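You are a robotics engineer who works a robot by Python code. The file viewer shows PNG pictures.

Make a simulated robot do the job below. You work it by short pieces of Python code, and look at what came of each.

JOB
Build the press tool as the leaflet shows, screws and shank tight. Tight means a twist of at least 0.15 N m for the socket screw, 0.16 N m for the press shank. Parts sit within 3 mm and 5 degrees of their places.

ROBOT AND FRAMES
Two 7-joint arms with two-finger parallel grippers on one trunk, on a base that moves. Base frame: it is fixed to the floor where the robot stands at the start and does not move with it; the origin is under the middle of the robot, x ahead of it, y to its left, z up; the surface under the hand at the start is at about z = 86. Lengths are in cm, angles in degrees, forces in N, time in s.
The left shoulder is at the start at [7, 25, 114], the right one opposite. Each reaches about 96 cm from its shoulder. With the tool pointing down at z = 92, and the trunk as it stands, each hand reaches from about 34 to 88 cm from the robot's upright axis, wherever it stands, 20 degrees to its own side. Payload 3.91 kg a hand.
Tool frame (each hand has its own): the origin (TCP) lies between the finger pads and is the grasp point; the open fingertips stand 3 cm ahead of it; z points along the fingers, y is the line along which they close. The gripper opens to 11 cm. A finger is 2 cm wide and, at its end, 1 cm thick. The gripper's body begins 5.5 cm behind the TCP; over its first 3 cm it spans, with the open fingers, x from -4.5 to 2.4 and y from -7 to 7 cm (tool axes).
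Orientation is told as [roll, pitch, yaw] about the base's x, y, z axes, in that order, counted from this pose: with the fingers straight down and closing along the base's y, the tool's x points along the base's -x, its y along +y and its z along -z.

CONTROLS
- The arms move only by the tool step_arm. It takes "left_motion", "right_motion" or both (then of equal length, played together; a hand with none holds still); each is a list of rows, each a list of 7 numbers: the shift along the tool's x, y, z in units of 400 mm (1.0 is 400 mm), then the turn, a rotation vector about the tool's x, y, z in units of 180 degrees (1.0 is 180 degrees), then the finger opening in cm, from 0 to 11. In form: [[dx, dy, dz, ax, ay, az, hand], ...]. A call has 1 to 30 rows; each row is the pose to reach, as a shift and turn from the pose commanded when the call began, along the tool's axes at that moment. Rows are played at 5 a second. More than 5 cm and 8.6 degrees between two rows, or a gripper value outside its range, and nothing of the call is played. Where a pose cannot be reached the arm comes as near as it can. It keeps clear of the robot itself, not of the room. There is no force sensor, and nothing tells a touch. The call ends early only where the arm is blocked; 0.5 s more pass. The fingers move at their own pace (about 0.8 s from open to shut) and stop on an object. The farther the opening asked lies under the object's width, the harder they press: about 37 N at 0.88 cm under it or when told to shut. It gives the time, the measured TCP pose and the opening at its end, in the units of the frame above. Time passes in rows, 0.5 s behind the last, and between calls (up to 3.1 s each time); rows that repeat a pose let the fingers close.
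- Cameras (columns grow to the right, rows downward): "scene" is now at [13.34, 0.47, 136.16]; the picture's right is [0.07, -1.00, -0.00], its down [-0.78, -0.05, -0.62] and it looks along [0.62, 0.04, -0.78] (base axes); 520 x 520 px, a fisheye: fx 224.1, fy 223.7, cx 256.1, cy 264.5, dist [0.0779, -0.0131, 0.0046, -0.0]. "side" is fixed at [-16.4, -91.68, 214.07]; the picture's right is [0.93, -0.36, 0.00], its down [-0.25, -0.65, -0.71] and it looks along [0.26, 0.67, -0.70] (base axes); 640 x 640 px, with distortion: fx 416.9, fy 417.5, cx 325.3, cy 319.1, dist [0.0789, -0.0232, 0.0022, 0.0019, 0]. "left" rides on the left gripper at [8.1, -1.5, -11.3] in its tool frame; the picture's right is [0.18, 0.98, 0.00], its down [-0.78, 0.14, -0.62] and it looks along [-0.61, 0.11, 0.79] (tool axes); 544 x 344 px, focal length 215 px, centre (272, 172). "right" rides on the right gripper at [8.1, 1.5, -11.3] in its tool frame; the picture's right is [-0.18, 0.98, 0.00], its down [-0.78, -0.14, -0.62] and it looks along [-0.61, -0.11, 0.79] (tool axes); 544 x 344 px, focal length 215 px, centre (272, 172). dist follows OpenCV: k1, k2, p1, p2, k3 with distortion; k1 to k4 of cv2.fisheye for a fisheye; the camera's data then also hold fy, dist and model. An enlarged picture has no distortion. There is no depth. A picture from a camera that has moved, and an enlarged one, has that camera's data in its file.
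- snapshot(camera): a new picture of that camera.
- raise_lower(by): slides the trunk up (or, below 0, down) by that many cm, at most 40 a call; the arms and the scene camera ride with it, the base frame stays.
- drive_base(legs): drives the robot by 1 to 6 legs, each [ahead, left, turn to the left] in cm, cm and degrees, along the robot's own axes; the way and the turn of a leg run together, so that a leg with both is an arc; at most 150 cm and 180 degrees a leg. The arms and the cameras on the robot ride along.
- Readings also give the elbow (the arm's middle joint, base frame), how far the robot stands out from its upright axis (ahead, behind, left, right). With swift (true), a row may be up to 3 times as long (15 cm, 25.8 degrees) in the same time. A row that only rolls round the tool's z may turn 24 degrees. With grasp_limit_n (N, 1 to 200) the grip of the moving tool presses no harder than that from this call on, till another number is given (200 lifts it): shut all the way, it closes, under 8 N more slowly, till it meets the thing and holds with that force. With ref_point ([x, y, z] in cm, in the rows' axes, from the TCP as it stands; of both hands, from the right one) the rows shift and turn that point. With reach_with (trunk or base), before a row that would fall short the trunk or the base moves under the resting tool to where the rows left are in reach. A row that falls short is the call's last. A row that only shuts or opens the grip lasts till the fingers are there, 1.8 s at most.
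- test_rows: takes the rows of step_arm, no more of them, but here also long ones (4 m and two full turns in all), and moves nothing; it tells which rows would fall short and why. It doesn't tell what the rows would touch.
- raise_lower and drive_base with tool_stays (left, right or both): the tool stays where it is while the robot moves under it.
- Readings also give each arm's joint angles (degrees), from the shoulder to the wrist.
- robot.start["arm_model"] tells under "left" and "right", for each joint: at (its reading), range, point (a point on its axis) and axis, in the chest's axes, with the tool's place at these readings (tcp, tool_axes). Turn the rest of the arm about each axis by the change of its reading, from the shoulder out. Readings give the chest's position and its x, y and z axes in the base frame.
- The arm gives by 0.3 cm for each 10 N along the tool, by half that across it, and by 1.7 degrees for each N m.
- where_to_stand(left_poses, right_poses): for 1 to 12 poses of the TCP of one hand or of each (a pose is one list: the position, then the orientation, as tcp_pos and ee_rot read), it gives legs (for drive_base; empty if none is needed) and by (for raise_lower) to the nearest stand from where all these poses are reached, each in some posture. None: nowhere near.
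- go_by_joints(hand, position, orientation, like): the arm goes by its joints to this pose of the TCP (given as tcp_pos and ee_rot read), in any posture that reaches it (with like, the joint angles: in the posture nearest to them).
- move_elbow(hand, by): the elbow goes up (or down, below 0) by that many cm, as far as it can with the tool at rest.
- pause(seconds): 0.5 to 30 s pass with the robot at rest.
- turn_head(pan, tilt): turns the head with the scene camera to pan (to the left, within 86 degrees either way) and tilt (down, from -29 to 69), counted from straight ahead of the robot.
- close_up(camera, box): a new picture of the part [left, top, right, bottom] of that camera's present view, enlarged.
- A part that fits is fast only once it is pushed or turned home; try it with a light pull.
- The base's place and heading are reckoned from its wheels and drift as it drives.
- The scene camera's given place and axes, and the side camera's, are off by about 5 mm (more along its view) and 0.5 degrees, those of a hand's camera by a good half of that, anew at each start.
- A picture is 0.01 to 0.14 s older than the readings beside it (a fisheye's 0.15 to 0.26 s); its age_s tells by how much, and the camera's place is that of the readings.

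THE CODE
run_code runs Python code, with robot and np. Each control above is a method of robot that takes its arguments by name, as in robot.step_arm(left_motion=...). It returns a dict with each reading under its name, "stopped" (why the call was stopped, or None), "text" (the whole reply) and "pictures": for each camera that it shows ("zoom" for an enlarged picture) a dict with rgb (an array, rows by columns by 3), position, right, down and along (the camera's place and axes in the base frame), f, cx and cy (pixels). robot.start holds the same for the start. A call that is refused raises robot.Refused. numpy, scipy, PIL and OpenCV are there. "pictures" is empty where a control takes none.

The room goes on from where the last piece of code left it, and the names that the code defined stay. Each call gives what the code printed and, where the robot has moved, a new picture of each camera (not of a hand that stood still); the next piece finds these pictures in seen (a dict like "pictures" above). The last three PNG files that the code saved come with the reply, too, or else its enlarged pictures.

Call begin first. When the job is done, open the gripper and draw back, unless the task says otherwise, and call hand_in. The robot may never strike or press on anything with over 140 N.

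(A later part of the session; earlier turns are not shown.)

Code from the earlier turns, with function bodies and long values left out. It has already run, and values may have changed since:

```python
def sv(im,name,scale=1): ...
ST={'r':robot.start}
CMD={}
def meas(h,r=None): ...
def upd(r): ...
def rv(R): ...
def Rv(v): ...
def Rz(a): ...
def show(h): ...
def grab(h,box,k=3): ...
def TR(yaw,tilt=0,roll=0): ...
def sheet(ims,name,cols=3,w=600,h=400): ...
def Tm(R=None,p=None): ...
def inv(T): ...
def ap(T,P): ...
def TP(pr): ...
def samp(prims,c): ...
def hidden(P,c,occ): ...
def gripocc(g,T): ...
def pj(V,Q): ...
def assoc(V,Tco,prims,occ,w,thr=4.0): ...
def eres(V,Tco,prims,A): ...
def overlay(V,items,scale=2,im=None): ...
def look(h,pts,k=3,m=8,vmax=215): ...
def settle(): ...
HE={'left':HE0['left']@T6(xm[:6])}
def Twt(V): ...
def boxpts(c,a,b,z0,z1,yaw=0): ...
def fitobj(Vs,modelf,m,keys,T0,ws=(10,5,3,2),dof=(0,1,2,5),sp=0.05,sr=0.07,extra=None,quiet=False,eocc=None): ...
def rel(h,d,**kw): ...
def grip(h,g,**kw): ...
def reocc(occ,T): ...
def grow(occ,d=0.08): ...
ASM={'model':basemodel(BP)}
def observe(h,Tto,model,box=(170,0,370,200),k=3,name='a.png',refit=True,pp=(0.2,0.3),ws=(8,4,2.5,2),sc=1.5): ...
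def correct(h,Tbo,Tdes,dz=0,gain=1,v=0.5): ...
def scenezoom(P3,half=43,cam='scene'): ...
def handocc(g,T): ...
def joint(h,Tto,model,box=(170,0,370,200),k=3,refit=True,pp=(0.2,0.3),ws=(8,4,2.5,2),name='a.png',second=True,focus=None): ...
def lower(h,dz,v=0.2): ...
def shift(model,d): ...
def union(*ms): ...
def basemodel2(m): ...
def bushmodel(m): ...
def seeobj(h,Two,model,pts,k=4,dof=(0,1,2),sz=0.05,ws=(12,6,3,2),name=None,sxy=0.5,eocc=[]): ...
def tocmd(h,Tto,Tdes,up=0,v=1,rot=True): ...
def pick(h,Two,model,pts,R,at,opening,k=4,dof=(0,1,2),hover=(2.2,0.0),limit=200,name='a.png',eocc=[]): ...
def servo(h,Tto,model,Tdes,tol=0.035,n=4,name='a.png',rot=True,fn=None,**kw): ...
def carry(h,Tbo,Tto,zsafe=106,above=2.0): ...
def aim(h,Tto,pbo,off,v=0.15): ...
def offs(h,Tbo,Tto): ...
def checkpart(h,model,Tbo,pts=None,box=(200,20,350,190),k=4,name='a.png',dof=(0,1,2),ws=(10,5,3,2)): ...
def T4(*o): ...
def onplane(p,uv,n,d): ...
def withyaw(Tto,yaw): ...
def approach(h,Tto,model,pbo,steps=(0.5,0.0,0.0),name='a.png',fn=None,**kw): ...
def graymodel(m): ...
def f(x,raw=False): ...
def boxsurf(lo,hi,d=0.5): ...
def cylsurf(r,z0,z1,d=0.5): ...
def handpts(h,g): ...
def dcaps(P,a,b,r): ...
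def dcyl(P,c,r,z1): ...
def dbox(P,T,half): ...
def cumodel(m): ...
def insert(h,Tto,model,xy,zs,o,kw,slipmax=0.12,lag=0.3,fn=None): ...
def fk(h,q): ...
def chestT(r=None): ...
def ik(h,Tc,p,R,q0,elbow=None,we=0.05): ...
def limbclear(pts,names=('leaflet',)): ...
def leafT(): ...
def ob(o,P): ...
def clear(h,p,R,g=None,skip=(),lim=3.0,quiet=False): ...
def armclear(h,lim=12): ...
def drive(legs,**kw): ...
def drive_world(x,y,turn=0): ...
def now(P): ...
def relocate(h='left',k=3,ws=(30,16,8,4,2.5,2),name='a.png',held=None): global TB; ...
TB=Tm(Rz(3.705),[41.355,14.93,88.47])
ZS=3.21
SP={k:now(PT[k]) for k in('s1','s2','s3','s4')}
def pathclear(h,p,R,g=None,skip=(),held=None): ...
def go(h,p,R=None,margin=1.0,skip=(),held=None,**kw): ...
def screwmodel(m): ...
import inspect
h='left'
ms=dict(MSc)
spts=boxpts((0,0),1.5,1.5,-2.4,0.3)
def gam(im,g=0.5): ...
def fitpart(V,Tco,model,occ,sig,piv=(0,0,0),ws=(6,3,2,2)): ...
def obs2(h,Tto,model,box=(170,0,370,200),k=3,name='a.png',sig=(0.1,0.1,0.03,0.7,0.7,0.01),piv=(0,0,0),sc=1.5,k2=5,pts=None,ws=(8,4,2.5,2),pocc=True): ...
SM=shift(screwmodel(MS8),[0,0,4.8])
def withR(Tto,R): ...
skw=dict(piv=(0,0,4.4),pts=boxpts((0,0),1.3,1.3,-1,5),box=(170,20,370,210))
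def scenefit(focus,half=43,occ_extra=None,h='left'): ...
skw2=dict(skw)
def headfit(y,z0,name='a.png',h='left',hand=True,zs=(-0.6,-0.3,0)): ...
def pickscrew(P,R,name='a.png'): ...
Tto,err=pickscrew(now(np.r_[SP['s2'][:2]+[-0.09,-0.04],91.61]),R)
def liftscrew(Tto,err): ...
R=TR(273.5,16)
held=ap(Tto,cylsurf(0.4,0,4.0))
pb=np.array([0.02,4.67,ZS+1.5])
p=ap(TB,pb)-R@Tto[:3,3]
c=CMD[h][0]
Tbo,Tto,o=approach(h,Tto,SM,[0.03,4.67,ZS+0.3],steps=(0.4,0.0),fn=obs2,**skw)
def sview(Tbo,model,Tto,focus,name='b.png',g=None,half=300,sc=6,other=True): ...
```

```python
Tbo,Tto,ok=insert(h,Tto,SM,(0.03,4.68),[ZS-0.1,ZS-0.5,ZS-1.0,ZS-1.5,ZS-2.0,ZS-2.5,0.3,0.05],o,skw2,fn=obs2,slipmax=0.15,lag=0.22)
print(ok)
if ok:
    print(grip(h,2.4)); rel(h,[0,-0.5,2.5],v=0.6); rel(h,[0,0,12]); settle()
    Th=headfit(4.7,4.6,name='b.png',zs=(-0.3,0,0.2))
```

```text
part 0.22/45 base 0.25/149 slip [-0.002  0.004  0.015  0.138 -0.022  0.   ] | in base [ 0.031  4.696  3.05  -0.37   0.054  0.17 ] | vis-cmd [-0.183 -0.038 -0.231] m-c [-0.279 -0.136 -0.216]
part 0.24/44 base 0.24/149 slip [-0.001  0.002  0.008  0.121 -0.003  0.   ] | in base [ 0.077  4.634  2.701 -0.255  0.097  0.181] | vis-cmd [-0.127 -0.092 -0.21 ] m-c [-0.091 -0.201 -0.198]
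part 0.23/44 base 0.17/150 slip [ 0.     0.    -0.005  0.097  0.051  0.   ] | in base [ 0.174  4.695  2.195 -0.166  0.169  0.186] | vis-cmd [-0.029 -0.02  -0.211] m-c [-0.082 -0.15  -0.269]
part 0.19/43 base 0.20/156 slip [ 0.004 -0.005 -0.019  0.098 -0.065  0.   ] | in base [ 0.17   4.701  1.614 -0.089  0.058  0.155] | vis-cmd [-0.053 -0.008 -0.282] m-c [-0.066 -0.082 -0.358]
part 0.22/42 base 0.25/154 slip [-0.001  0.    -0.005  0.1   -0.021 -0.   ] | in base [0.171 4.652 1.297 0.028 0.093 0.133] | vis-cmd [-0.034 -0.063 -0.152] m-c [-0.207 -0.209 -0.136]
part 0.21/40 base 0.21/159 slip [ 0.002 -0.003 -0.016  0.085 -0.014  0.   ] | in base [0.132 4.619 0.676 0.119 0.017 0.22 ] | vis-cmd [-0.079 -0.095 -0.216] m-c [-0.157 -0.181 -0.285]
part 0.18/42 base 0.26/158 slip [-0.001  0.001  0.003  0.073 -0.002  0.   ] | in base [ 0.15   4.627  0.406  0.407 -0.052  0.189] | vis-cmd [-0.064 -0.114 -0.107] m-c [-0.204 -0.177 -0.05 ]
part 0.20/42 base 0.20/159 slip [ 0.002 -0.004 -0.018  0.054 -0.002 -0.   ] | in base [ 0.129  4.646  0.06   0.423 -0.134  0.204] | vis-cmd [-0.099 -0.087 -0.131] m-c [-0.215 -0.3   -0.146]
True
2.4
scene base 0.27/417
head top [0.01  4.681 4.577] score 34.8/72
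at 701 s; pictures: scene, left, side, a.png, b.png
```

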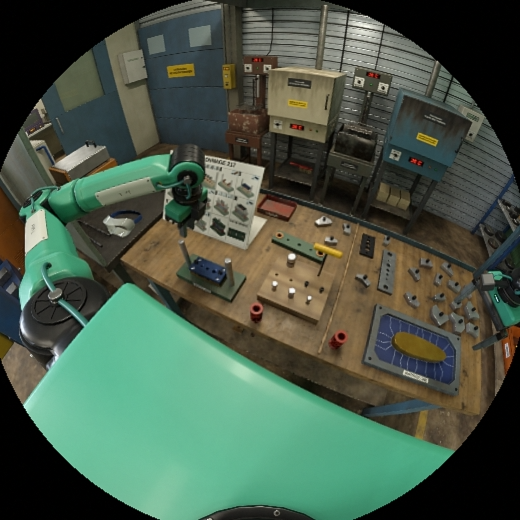

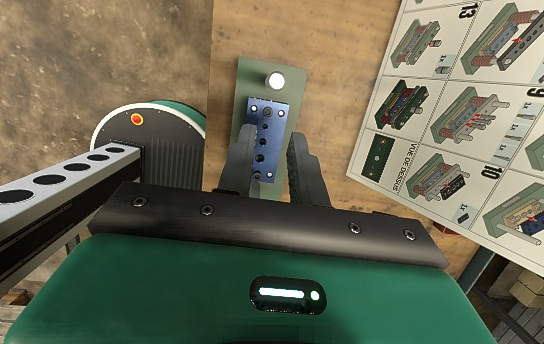

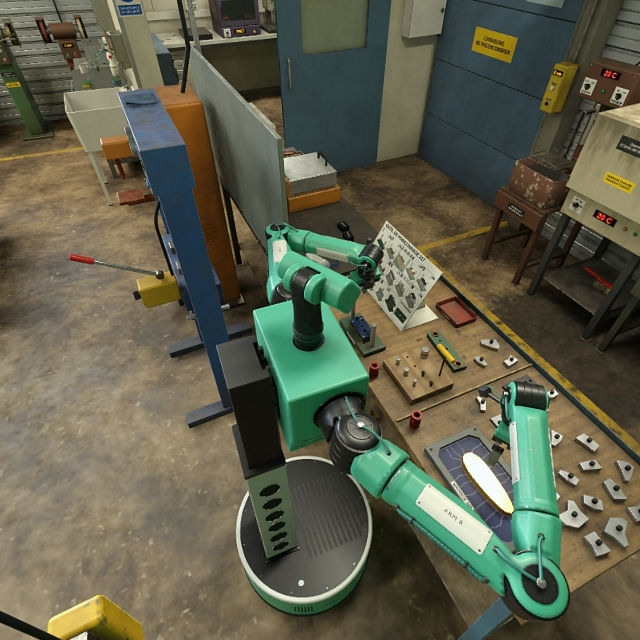

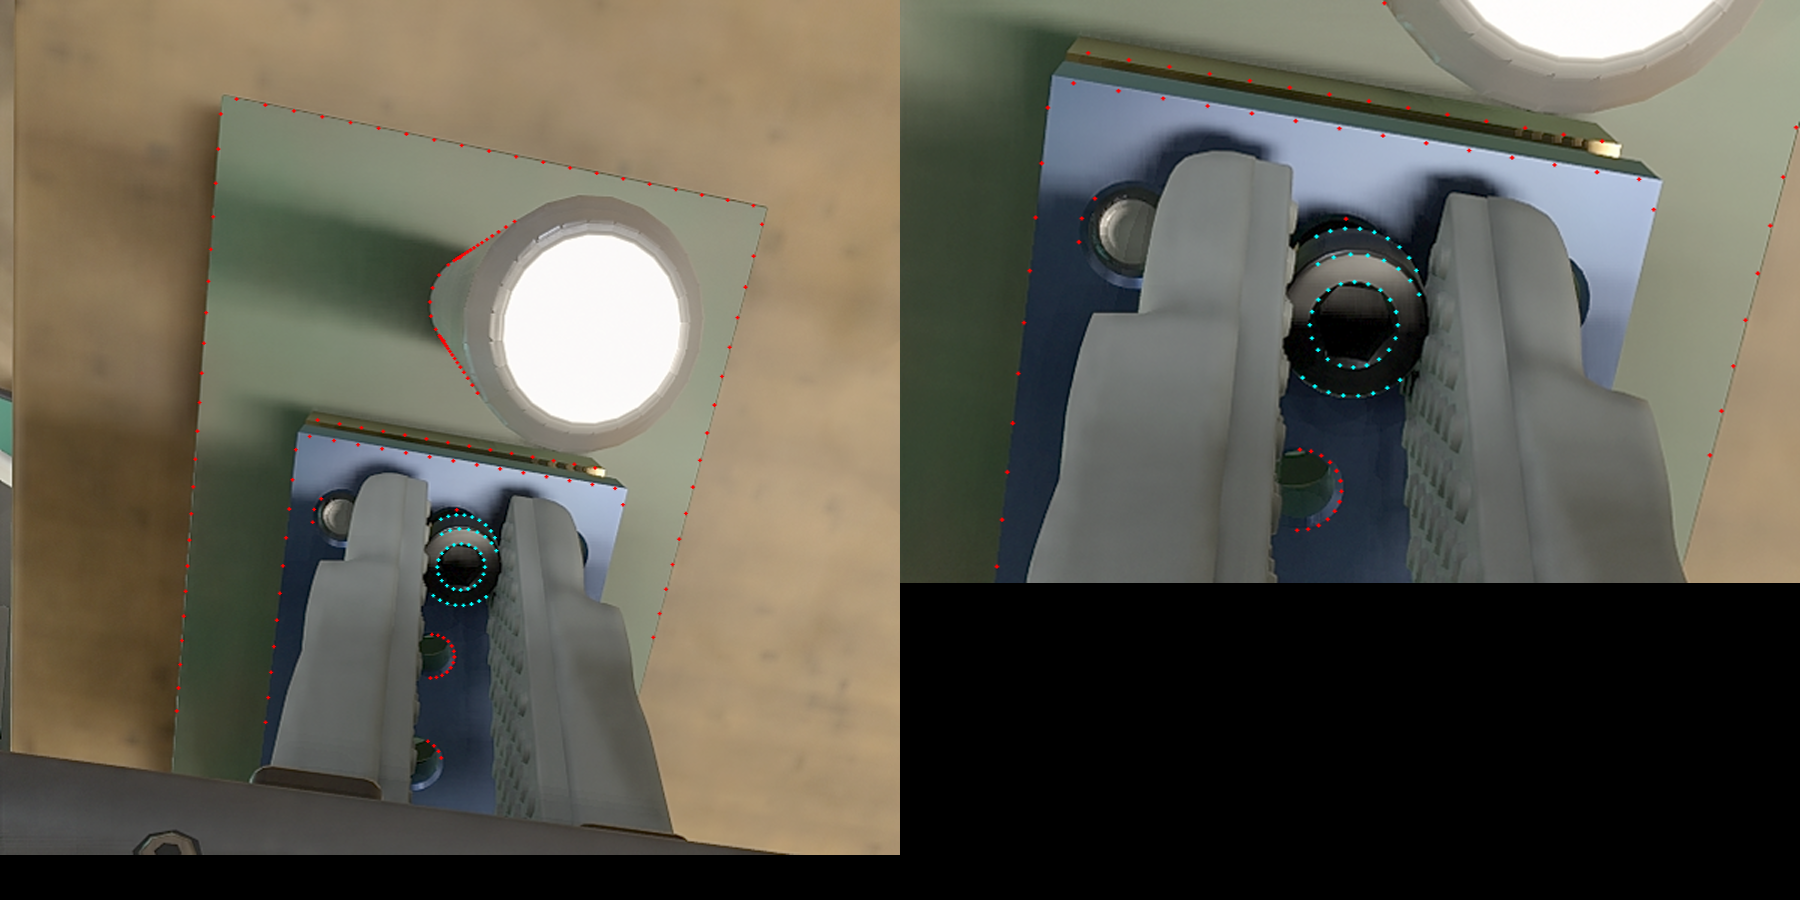

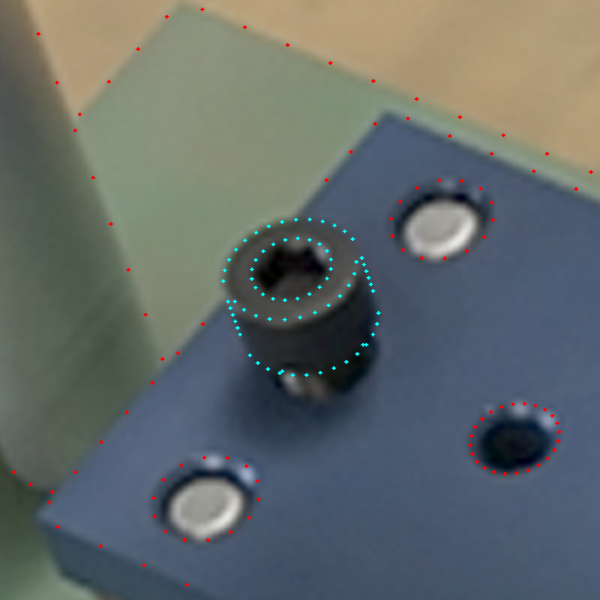

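```python
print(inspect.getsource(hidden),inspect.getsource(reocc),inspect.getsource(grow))
go(h,[CMD[h][0][0],CMD[h][0][1],113],grip=4)
go(h,[47,5,113],TR(183.5,0)); 
KP=now(np.array([58.27,-16.72,102.1]))
kpts=np.r_[boxpts(KP,1.3,5,101,103.3),boxpts(KP,1,1,89,90)]
go(h,[52,-4,111],TR(183.5,-20)); upd(robot.move_elbow(hand='left',by=6)); show(h); armclear(h)
go(h,[54,-16.5,110],TR(183.5,-20)); settle(); show(h); armclear(h)
K1=look(h,kpts,3); sv(gam(K1['rgb'],0.7),'a.png',1.5)
```

```text
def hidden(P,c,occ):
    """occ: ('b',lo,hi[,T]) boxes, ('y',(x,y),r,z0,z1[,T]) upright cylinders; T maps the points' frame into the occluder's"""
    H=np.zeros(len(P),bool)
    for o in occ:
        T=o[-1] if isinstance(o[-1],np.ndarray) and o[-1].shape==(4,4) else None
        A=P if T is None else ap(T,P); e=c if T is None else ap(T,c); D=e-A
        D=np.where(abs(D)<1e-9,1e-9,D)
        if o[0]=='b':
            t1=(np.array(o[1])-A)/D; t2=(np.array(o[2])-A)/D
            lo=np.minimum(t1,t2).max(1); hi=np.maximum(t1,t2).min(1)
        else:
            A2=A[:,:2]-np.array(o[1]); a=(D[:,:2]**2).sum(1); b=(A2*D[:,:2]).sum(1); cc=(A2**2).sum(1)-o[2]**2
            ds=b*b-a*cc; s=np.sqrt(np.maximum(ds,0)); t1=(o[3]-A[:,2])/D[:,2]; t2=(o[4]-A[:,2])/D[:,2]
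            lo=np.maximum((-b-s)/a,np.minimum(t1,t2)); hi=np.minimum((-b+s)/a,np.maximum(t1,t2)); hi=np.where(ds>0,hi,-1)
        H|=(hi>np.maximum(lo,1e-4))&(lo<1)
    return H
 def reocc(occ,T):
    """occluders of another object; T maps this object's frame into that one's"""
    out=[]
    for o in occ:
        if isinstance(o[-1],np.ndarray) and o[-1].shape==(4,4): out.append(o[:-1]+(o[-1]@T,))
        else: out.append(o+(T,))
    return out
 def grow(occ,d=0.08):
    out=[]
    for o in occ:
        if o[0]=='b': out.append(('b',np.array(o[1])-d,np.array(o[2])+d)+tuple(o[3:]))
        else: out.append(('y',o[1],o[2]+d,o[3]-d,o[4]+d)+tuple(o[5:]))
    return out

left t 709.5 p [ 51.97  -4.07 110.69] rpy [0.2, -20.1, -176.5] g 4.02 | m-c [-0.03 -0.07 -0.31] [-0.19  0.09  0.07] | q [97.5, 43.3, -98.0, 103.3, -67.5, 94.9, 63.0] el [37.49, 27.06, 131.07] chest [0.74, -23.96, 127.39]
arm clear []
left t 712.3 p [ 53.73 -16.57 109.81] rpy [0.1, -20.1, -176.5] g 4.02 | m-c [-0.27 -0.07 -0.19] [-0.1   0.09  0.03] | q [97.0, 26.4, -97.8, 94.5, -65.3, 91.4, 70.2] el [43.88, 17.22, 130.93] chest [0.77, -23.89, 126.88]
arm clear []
at 712 s; pictures: scene, left, side, a.png
```

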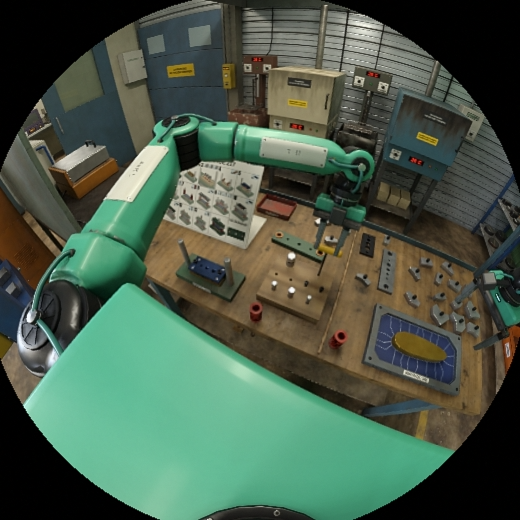

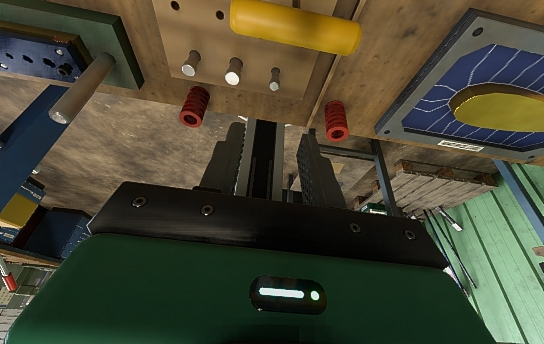

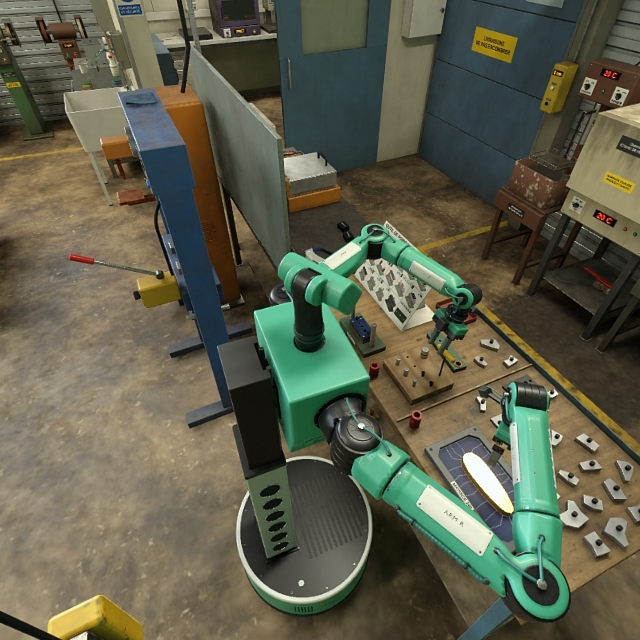

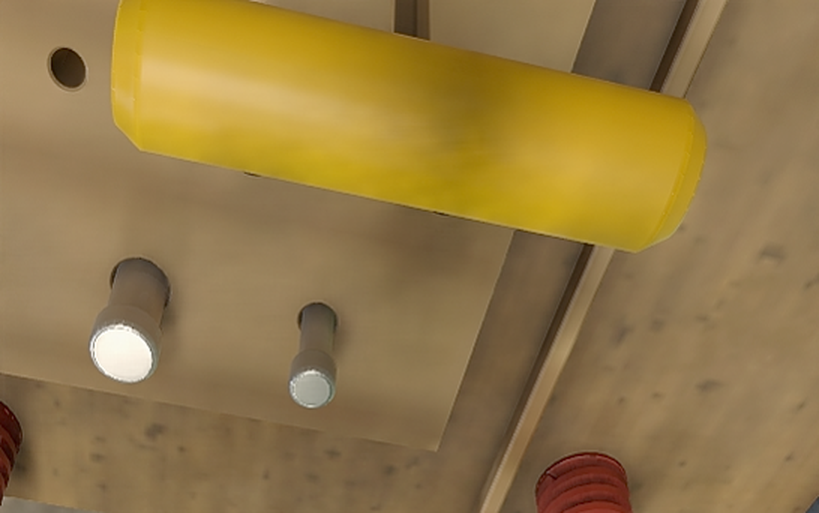

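```python
go(h,[64,-16.0,110]); go(h,[65,-16.0,104]); settle(); show(h); armclear(h)
K1=look(h,kpts,3); 
go(h,[64,-16.0,111]); go(h,[60,-19,111],TR(138,-8)); settle(); K2=look(h,kpts,3)
go(h,[58.3,-18,109],TR(94,-8)); settle(); K3=look(h,kpts,3); show(h); armclear(h)
sheet([gam(k['rgb'],0.7) for k in (K1,K2,K3)],'a.png',3,640,700)
KS=scenezoom(KP-[0,0,6],half=43); sv(gam(KS['rgb'],0.7),'b.png',2)
```

```text
left t 715.7 p [ 65.12 -16.   104.07] rpy [0.1, -20.1, -176.5] g 4.02 | m-c [0.12 0.   0.07] [-0.1   0.09  0.03] | q [91.0, 17.5, -99.3, 67.8, -69.7, 93.8, 52.8] el [45.77, 11.26, 127.22] chest [0.81, -23.9, 126.88]
arm clear []
left t 722.6 p [ 58.35 -17.99 108.89] rpy [0.0, -7.9, 94.2] g 4.02 | m-c [ 0.05  0.01 -0.11] [-0.1  -0.01  0.2 ] | q [97.8, 21.3, -98.1, 94.6, -85.1, 91.7, -13.4] el [44.72, 13.58, 131.48] chest [0.74, -23.96, 126.57]
arm clear []
at 723 s; pictures: scene, left, side, a.png, b.png
```

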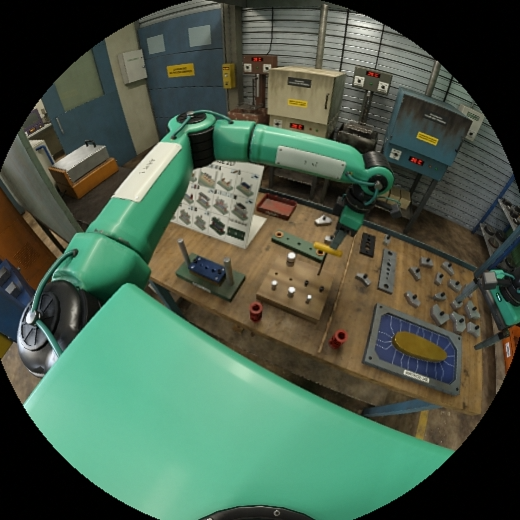

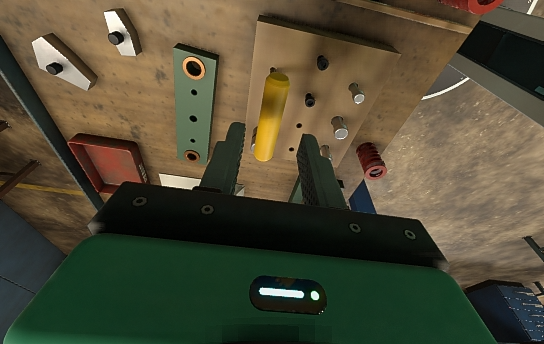

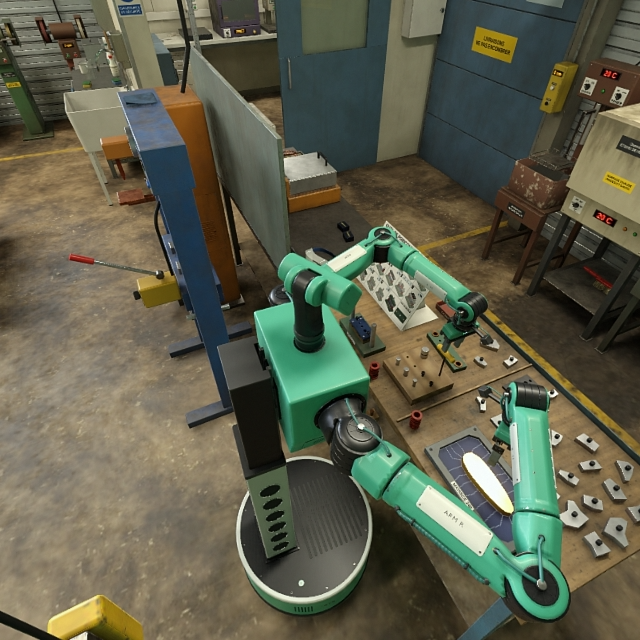

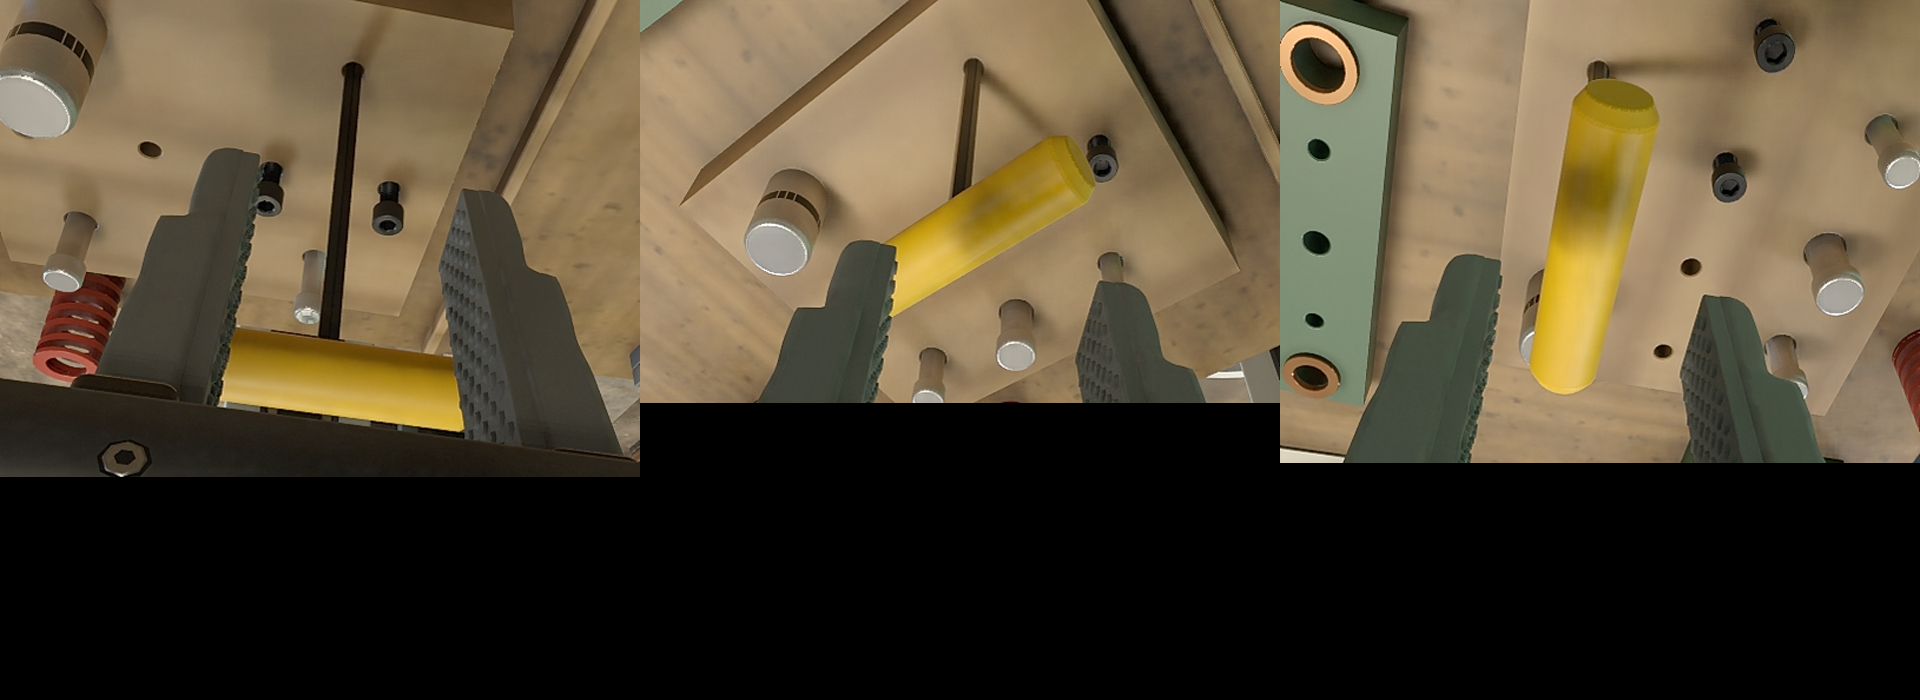

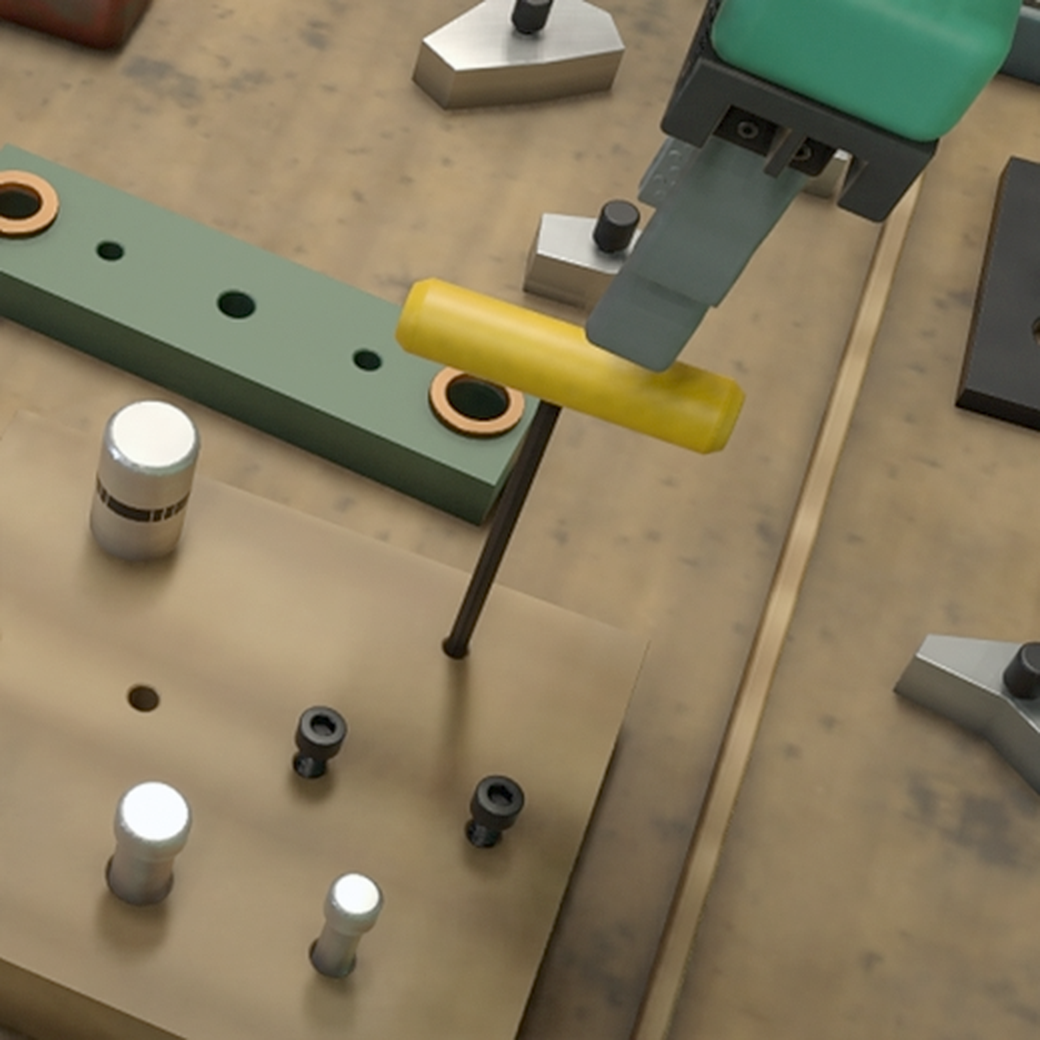

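```python
samp0=samp if 'samp0' not in globals() else samp0
def samp(prims,c):
    if all(q[0] in 'lcs' for q in prims): return samp0(prims,c)
    Ps=[];Ts=[];I=[]
    for i,q in enumerate(prims):
        if q[0]=='T':
            P,T,_=samp0(q[2],ap(inv(q[1]),c)); P=ap(q[1],P); T=T@q[1][:3,:3].T
        elif q[0]=='h':
            r,ph,z0,z1,n=q[1:6]; a=np.radians(ph+60*np.arange(6)); C=r*np.stack([np.cos(a),np.sin(a)],1)
            d=C-c[:2]; u=-c[:2]; an=np.arctan2(u[0]*d[:,1]-u[1]*d[:,0],d@u); z=z0+(z1-z0)*(np.arange(n)+0.5)/n
            P=np.concatenate([np.c_[np.tile(C[j],(n,1)),z] for j in(an.argmin(),an.argmax())]); T=np.tile([0,0,1.],(2*n,1))
        else: P,T,_=samp0([q],c)
        Ps.append(P);Ts.append(T);I+=[i]*len(P)
    return np.concatenate(Ps),np.concatenate(Ts),np.array(I)
THX=Tm(Rv([0,90,0]))
def keymodel(m):
    a,r,c=m['a'],m['r'],m['c']; re=m['re']
    hp=[('s',(0,0),r,-a+c+0.1,a-c-0.1,24)]
    for s in(1,-1): hp+=[('c',(0,0,s*a),re,20),('c',(0,0,s*(a-c)),r,20)]
    pr=[('T',THX,hp),('h',m['rh'],m['ph'],-m['L']+0.15,-r-0.1,m.get('n',30))]
    if m.get('tip'):
        A=np.radians(m['ph']+60*np.arange(7)); C=np.c_[m['rh']*np.cos(A),m['rh']*np.sin(A),np.full(7,-m['L']+m['tip'])]
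        pr+=[('l',C[i],C[i+1],3) for i in range(6)]
    return pr,[('y',(0,0),r-0.02,-a+c+0.02,a-c-0.02,inv(THX)),('y',(0,0),re-0.02,-a+0.02,a-0.02,inv(THX)),('y',(0,0),m['rh']*0.84,-m['L']+0.15,0)]
MK=dict(a=4.5,r=1.0,c=0.35,re=0.68,rh=0.34,ph=0.0,L=12.4)
Tk=Tm(Rz(94),KP)
Vs=[K1,K2,K3]
def showfit(Vs,model,name='a.png',sc=1.2,w=640,hh=520,g=0.7):
    sheet([overlay(dict(v,rgb=gam(v['rgb'],g)),[(v['Tco'],model[0],model[1]+gripocc(v['g'],HE[v['h']]@v['Tco']))],sc) for v in Vs],name,min(3,len(Vs)),w,hh)
MK,Tk=fitobj(Vs,keymodel,MK,['a','r','c','re','rh'],Tk,ws=(16,10,5,3,2),dof=(0,1,2,3,4,5))
showfit(Vs,keymodel(MK))
print(ap(Tk,[0,0,-(Tk[2,3]-89.45)]))
```

```text
med 0.12 n [76, 108, 79] pose [ 58.369 -16.718 102.112   0.054  -0.069  93.674] {'a': 4.405, 'r': 0.978, 'c': 0.283, 're': 0.671, 'rh': 0.292}
[ 58.37  -16.701  89.45 ]
at 723 s; pictures: a.png
```

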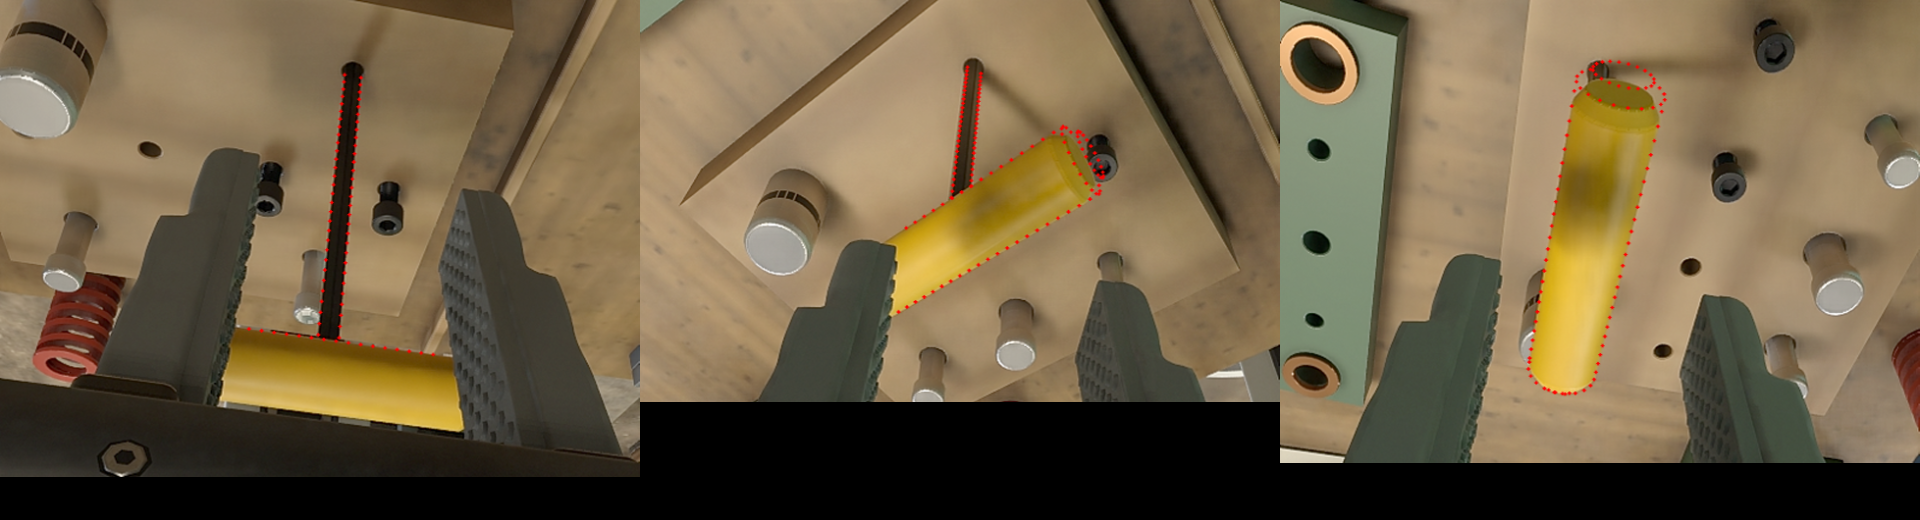

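```python
for ph in (0,30):
    m=dict(MK); m.update(a=4.0,ph=ph,rh=0.32)
    m,T=fitobj(Vs,keymodel,m,['a','r','c','re','rh'],Tk,ws=(16,10,5,3,2),dof=(0,1,2,3,4,5))
    pr,oc=keymodel(m)
    for v in Vs:
        A=assoc(v,v['Tco'],pr,oc+gripocc(v['g'],HE[h]@v['Tco']),3); e=eres(v,v['Tco'],pr,A); j=A['I']==1
        n0=len(samp(pr[:1],np.array([5.,5,5]))[0]); a=j&(A['k']<n0+30); b=j&~a
        print(ph,'shaft res',e[a].mean().round(2) if a.any() else None,e[b].mean().round(2) if b.any() else None,a.sum(),b.sum())
MK,Tk=m,T
showfit(Vs,keymodel(MK))
u=pj(K1,ap(K1['Tco'],np.array([[0,0,-6.]])))[0].astype(int); sv(gam(K1['rgb'][max(0,u[1]-150):u[1]+100,u[0]-60:u[0]+60],0.4),'b.png',3)
```

```text
med 0.17 n [78, 124, 106] pose [ 58.386 -16.676 102.168   0.275   0.162  93.746] {'a': 4.119, 'r': 0.975, 'c': 0.393, 're': 0.759, 'rh': 0.292}
0 shaft res 0.02 -0.01 30 30
0 shaft res -0.34 0.11 28 25
0 shaft res -0.79 0.03 2 3
med 0.16 n [78, 123, 107] pose [ 58.391 -16.668 102.169   0.072  -0.055  93.719] {'a': 4.126, 'r': 0.974, 'c': 0.393, 're': 0.756, 'rh': 0.319}
30 shaft res 0.01 0.03 30 30
30 shaft res 0.93 0.18 27 25
30 shaft res -0.9 0.17 3 2
at 723 s; pictures: a.png, b.png
```

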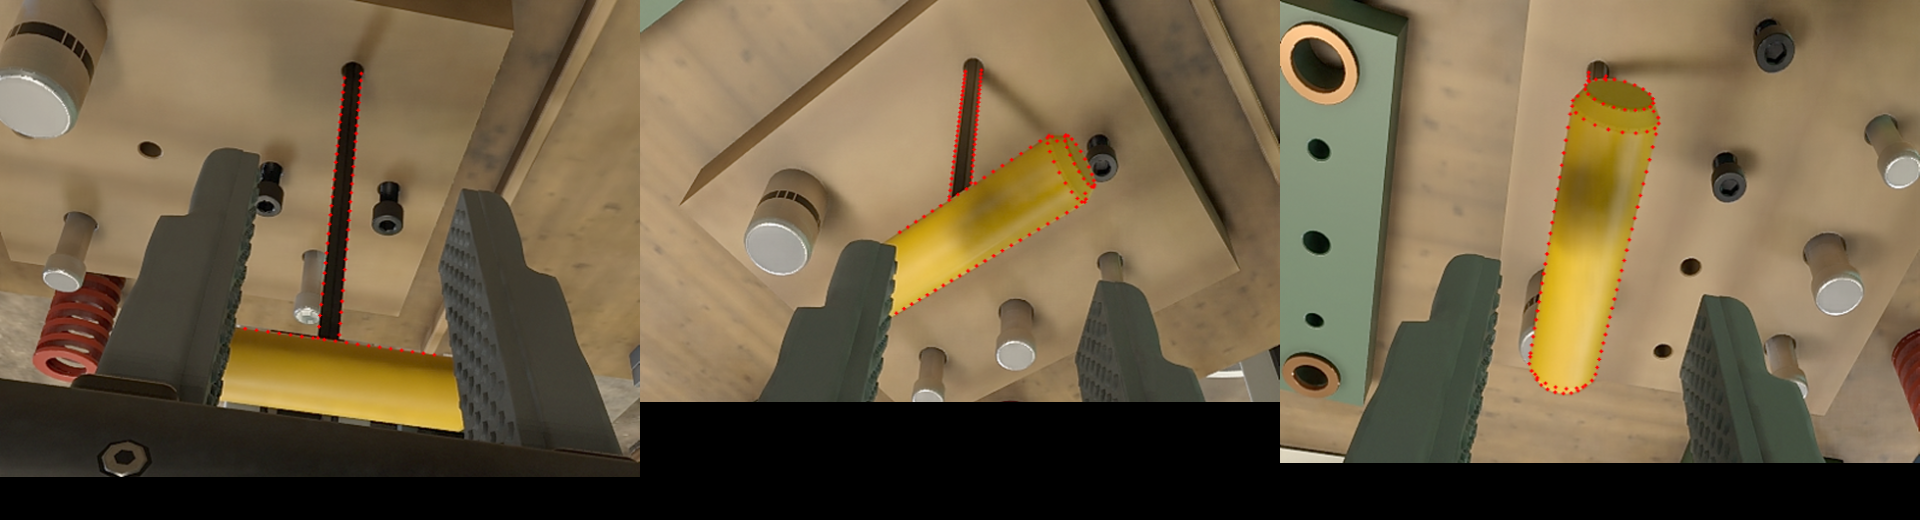

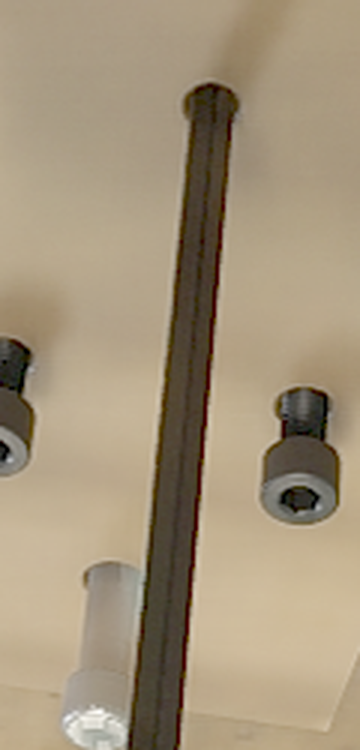

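```python
MK.update(ph=30,rh=0.32); KM=keymodel(MK)
R=TR(93.7); Tk0=Tk.copy(); Tk=Tm(Rz(93.7),Tk[:3,3]); print(Tk[:3,3])
kp=boxpts((0,0),4.5,1.3,-1.2,1.2); kp2=np.r_[kp,boxpts((0,0),1,1,-13,-12)]
go(h,Tk[:3,3]+[0,0,6],R,grip=4); settle()
Tto,Tdes=pick(h,Tk,KM,kp2,R,(0,0,0),4.0,k=3,dof=(0,1,2,5),hover=(4.6,1.5,0.0))
W=scenezoom(Tk[:3,3],half=30); sv(gam(W['rgb'],0.7),'b.png',1.5)
```

```text
[ 58.391 -16.668 102.169]
see: med 0.23 n 98 shift [-0.022  0.117  0.05   0.024]
 in tool [-0.173 -0.092  4.532]
see: med 0.22 n 80 shift [-0.045 -0.021 -0.038 -0.057]
 in tool [0.115 0.127 1.367]
see: med 0.37 n 74 shift [0.035 0.001 0.039 0.18 ]
 in tool [ 0.023 -0.     0.114] turn [ 0.026  0.003 -0.194]
left t 728.1 p [ 58.33 -16.74 102.29] rpy [0.0, 0.0, 93.7] g 4.02 | m-c [-0.024 -0.128 -0.079] [-0.06  0.08  0.02] | q [90.7, 26.6, -98.5, 97.4, -90.5, 81.6, -15.6] el [43.81, 17.32, 126.87] chest [0.75, -23.95, 126.57]
at 728 s; pictures: scene, left, side, a.png, b.png
```

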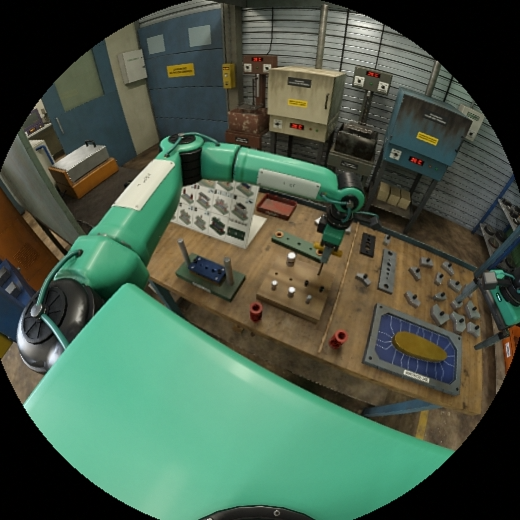

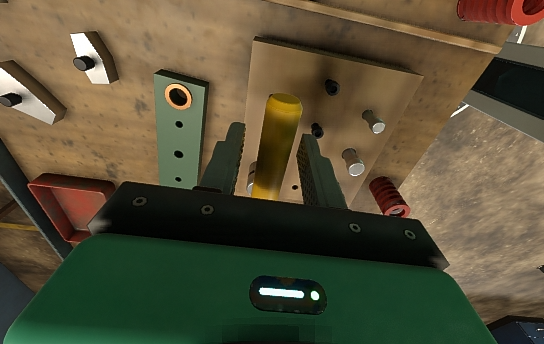

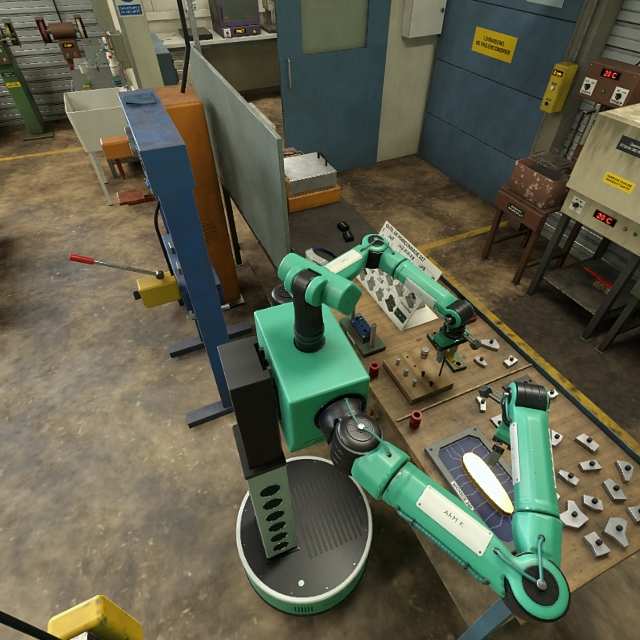

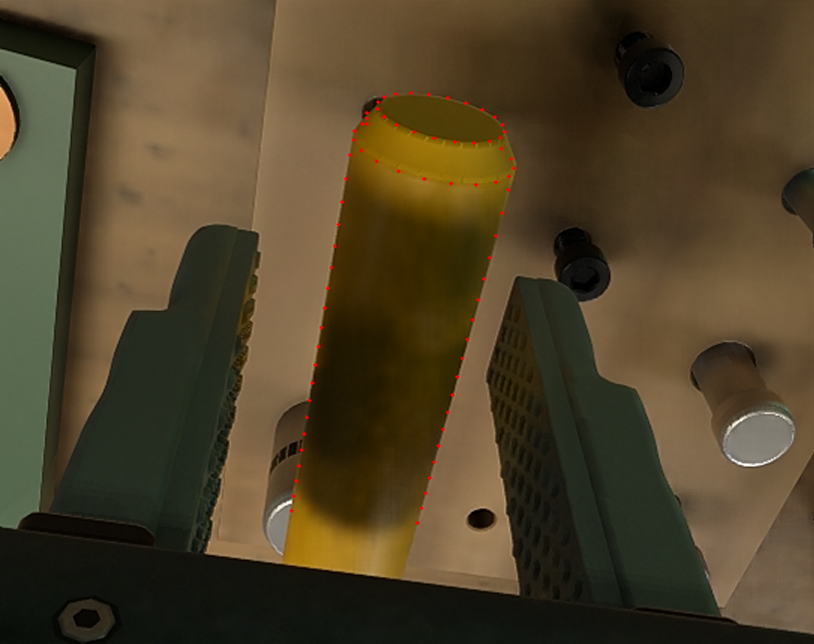

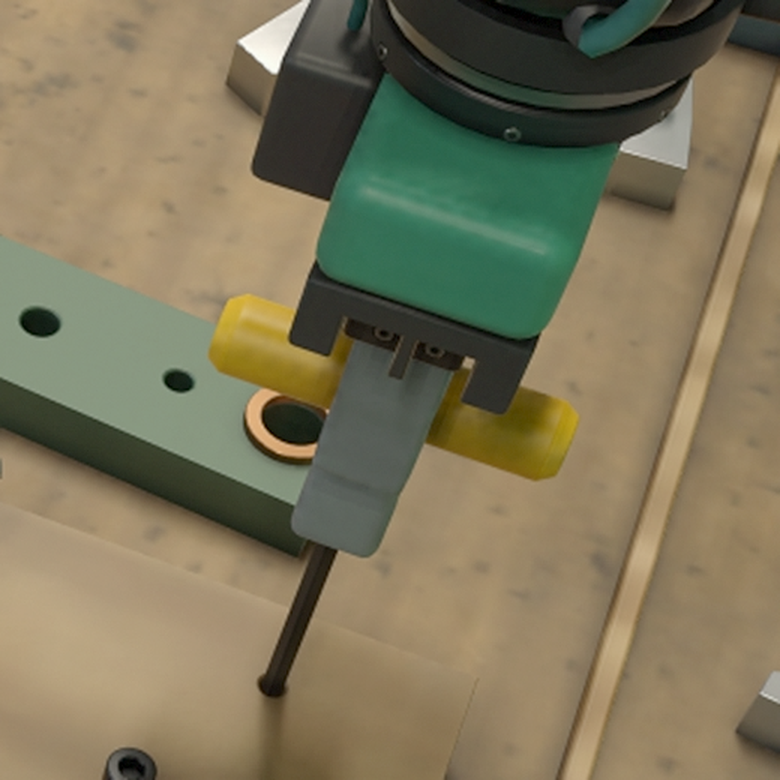

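```python
KHOME=dict(cmd=(CMD[h][0].copy(),CMD[h][1].copy()),meas=meas(h),Tto=Tto.copy())
print(grip(h,0,grasp_limit_n=200))
rel(h,[0,0,1.0],v=0.3); rel(h,[0,0,4.5],v=0.6); settle(); show(h)
V=grab(h,(215,60,335,205),4); sv(gam(V['rgb'],0.7),'a.png',1.5)
W=scenezoom(Tk[:3,3]-[0,0,6],half=30); sv(gam(W['rgb'],0.7),'b.png',2)
```

```text
1.86
left t 732.7 p [ 58.41 -16.76 107.73] rpy [0.1, 0.0, 93.7] g 1.86 | m-c [ 0.056 -0.148 -0.139] [-0.07  0.18  0.02] | q [94.6, 26.8, -95.5, 97.8, -86.5, 85.9, -15.8] el [43.76, 17.43, 129.38] chest [0.75, -23.95, 126.57]
at 733 s; pictures: scene, left, side, a.png, b.png
```

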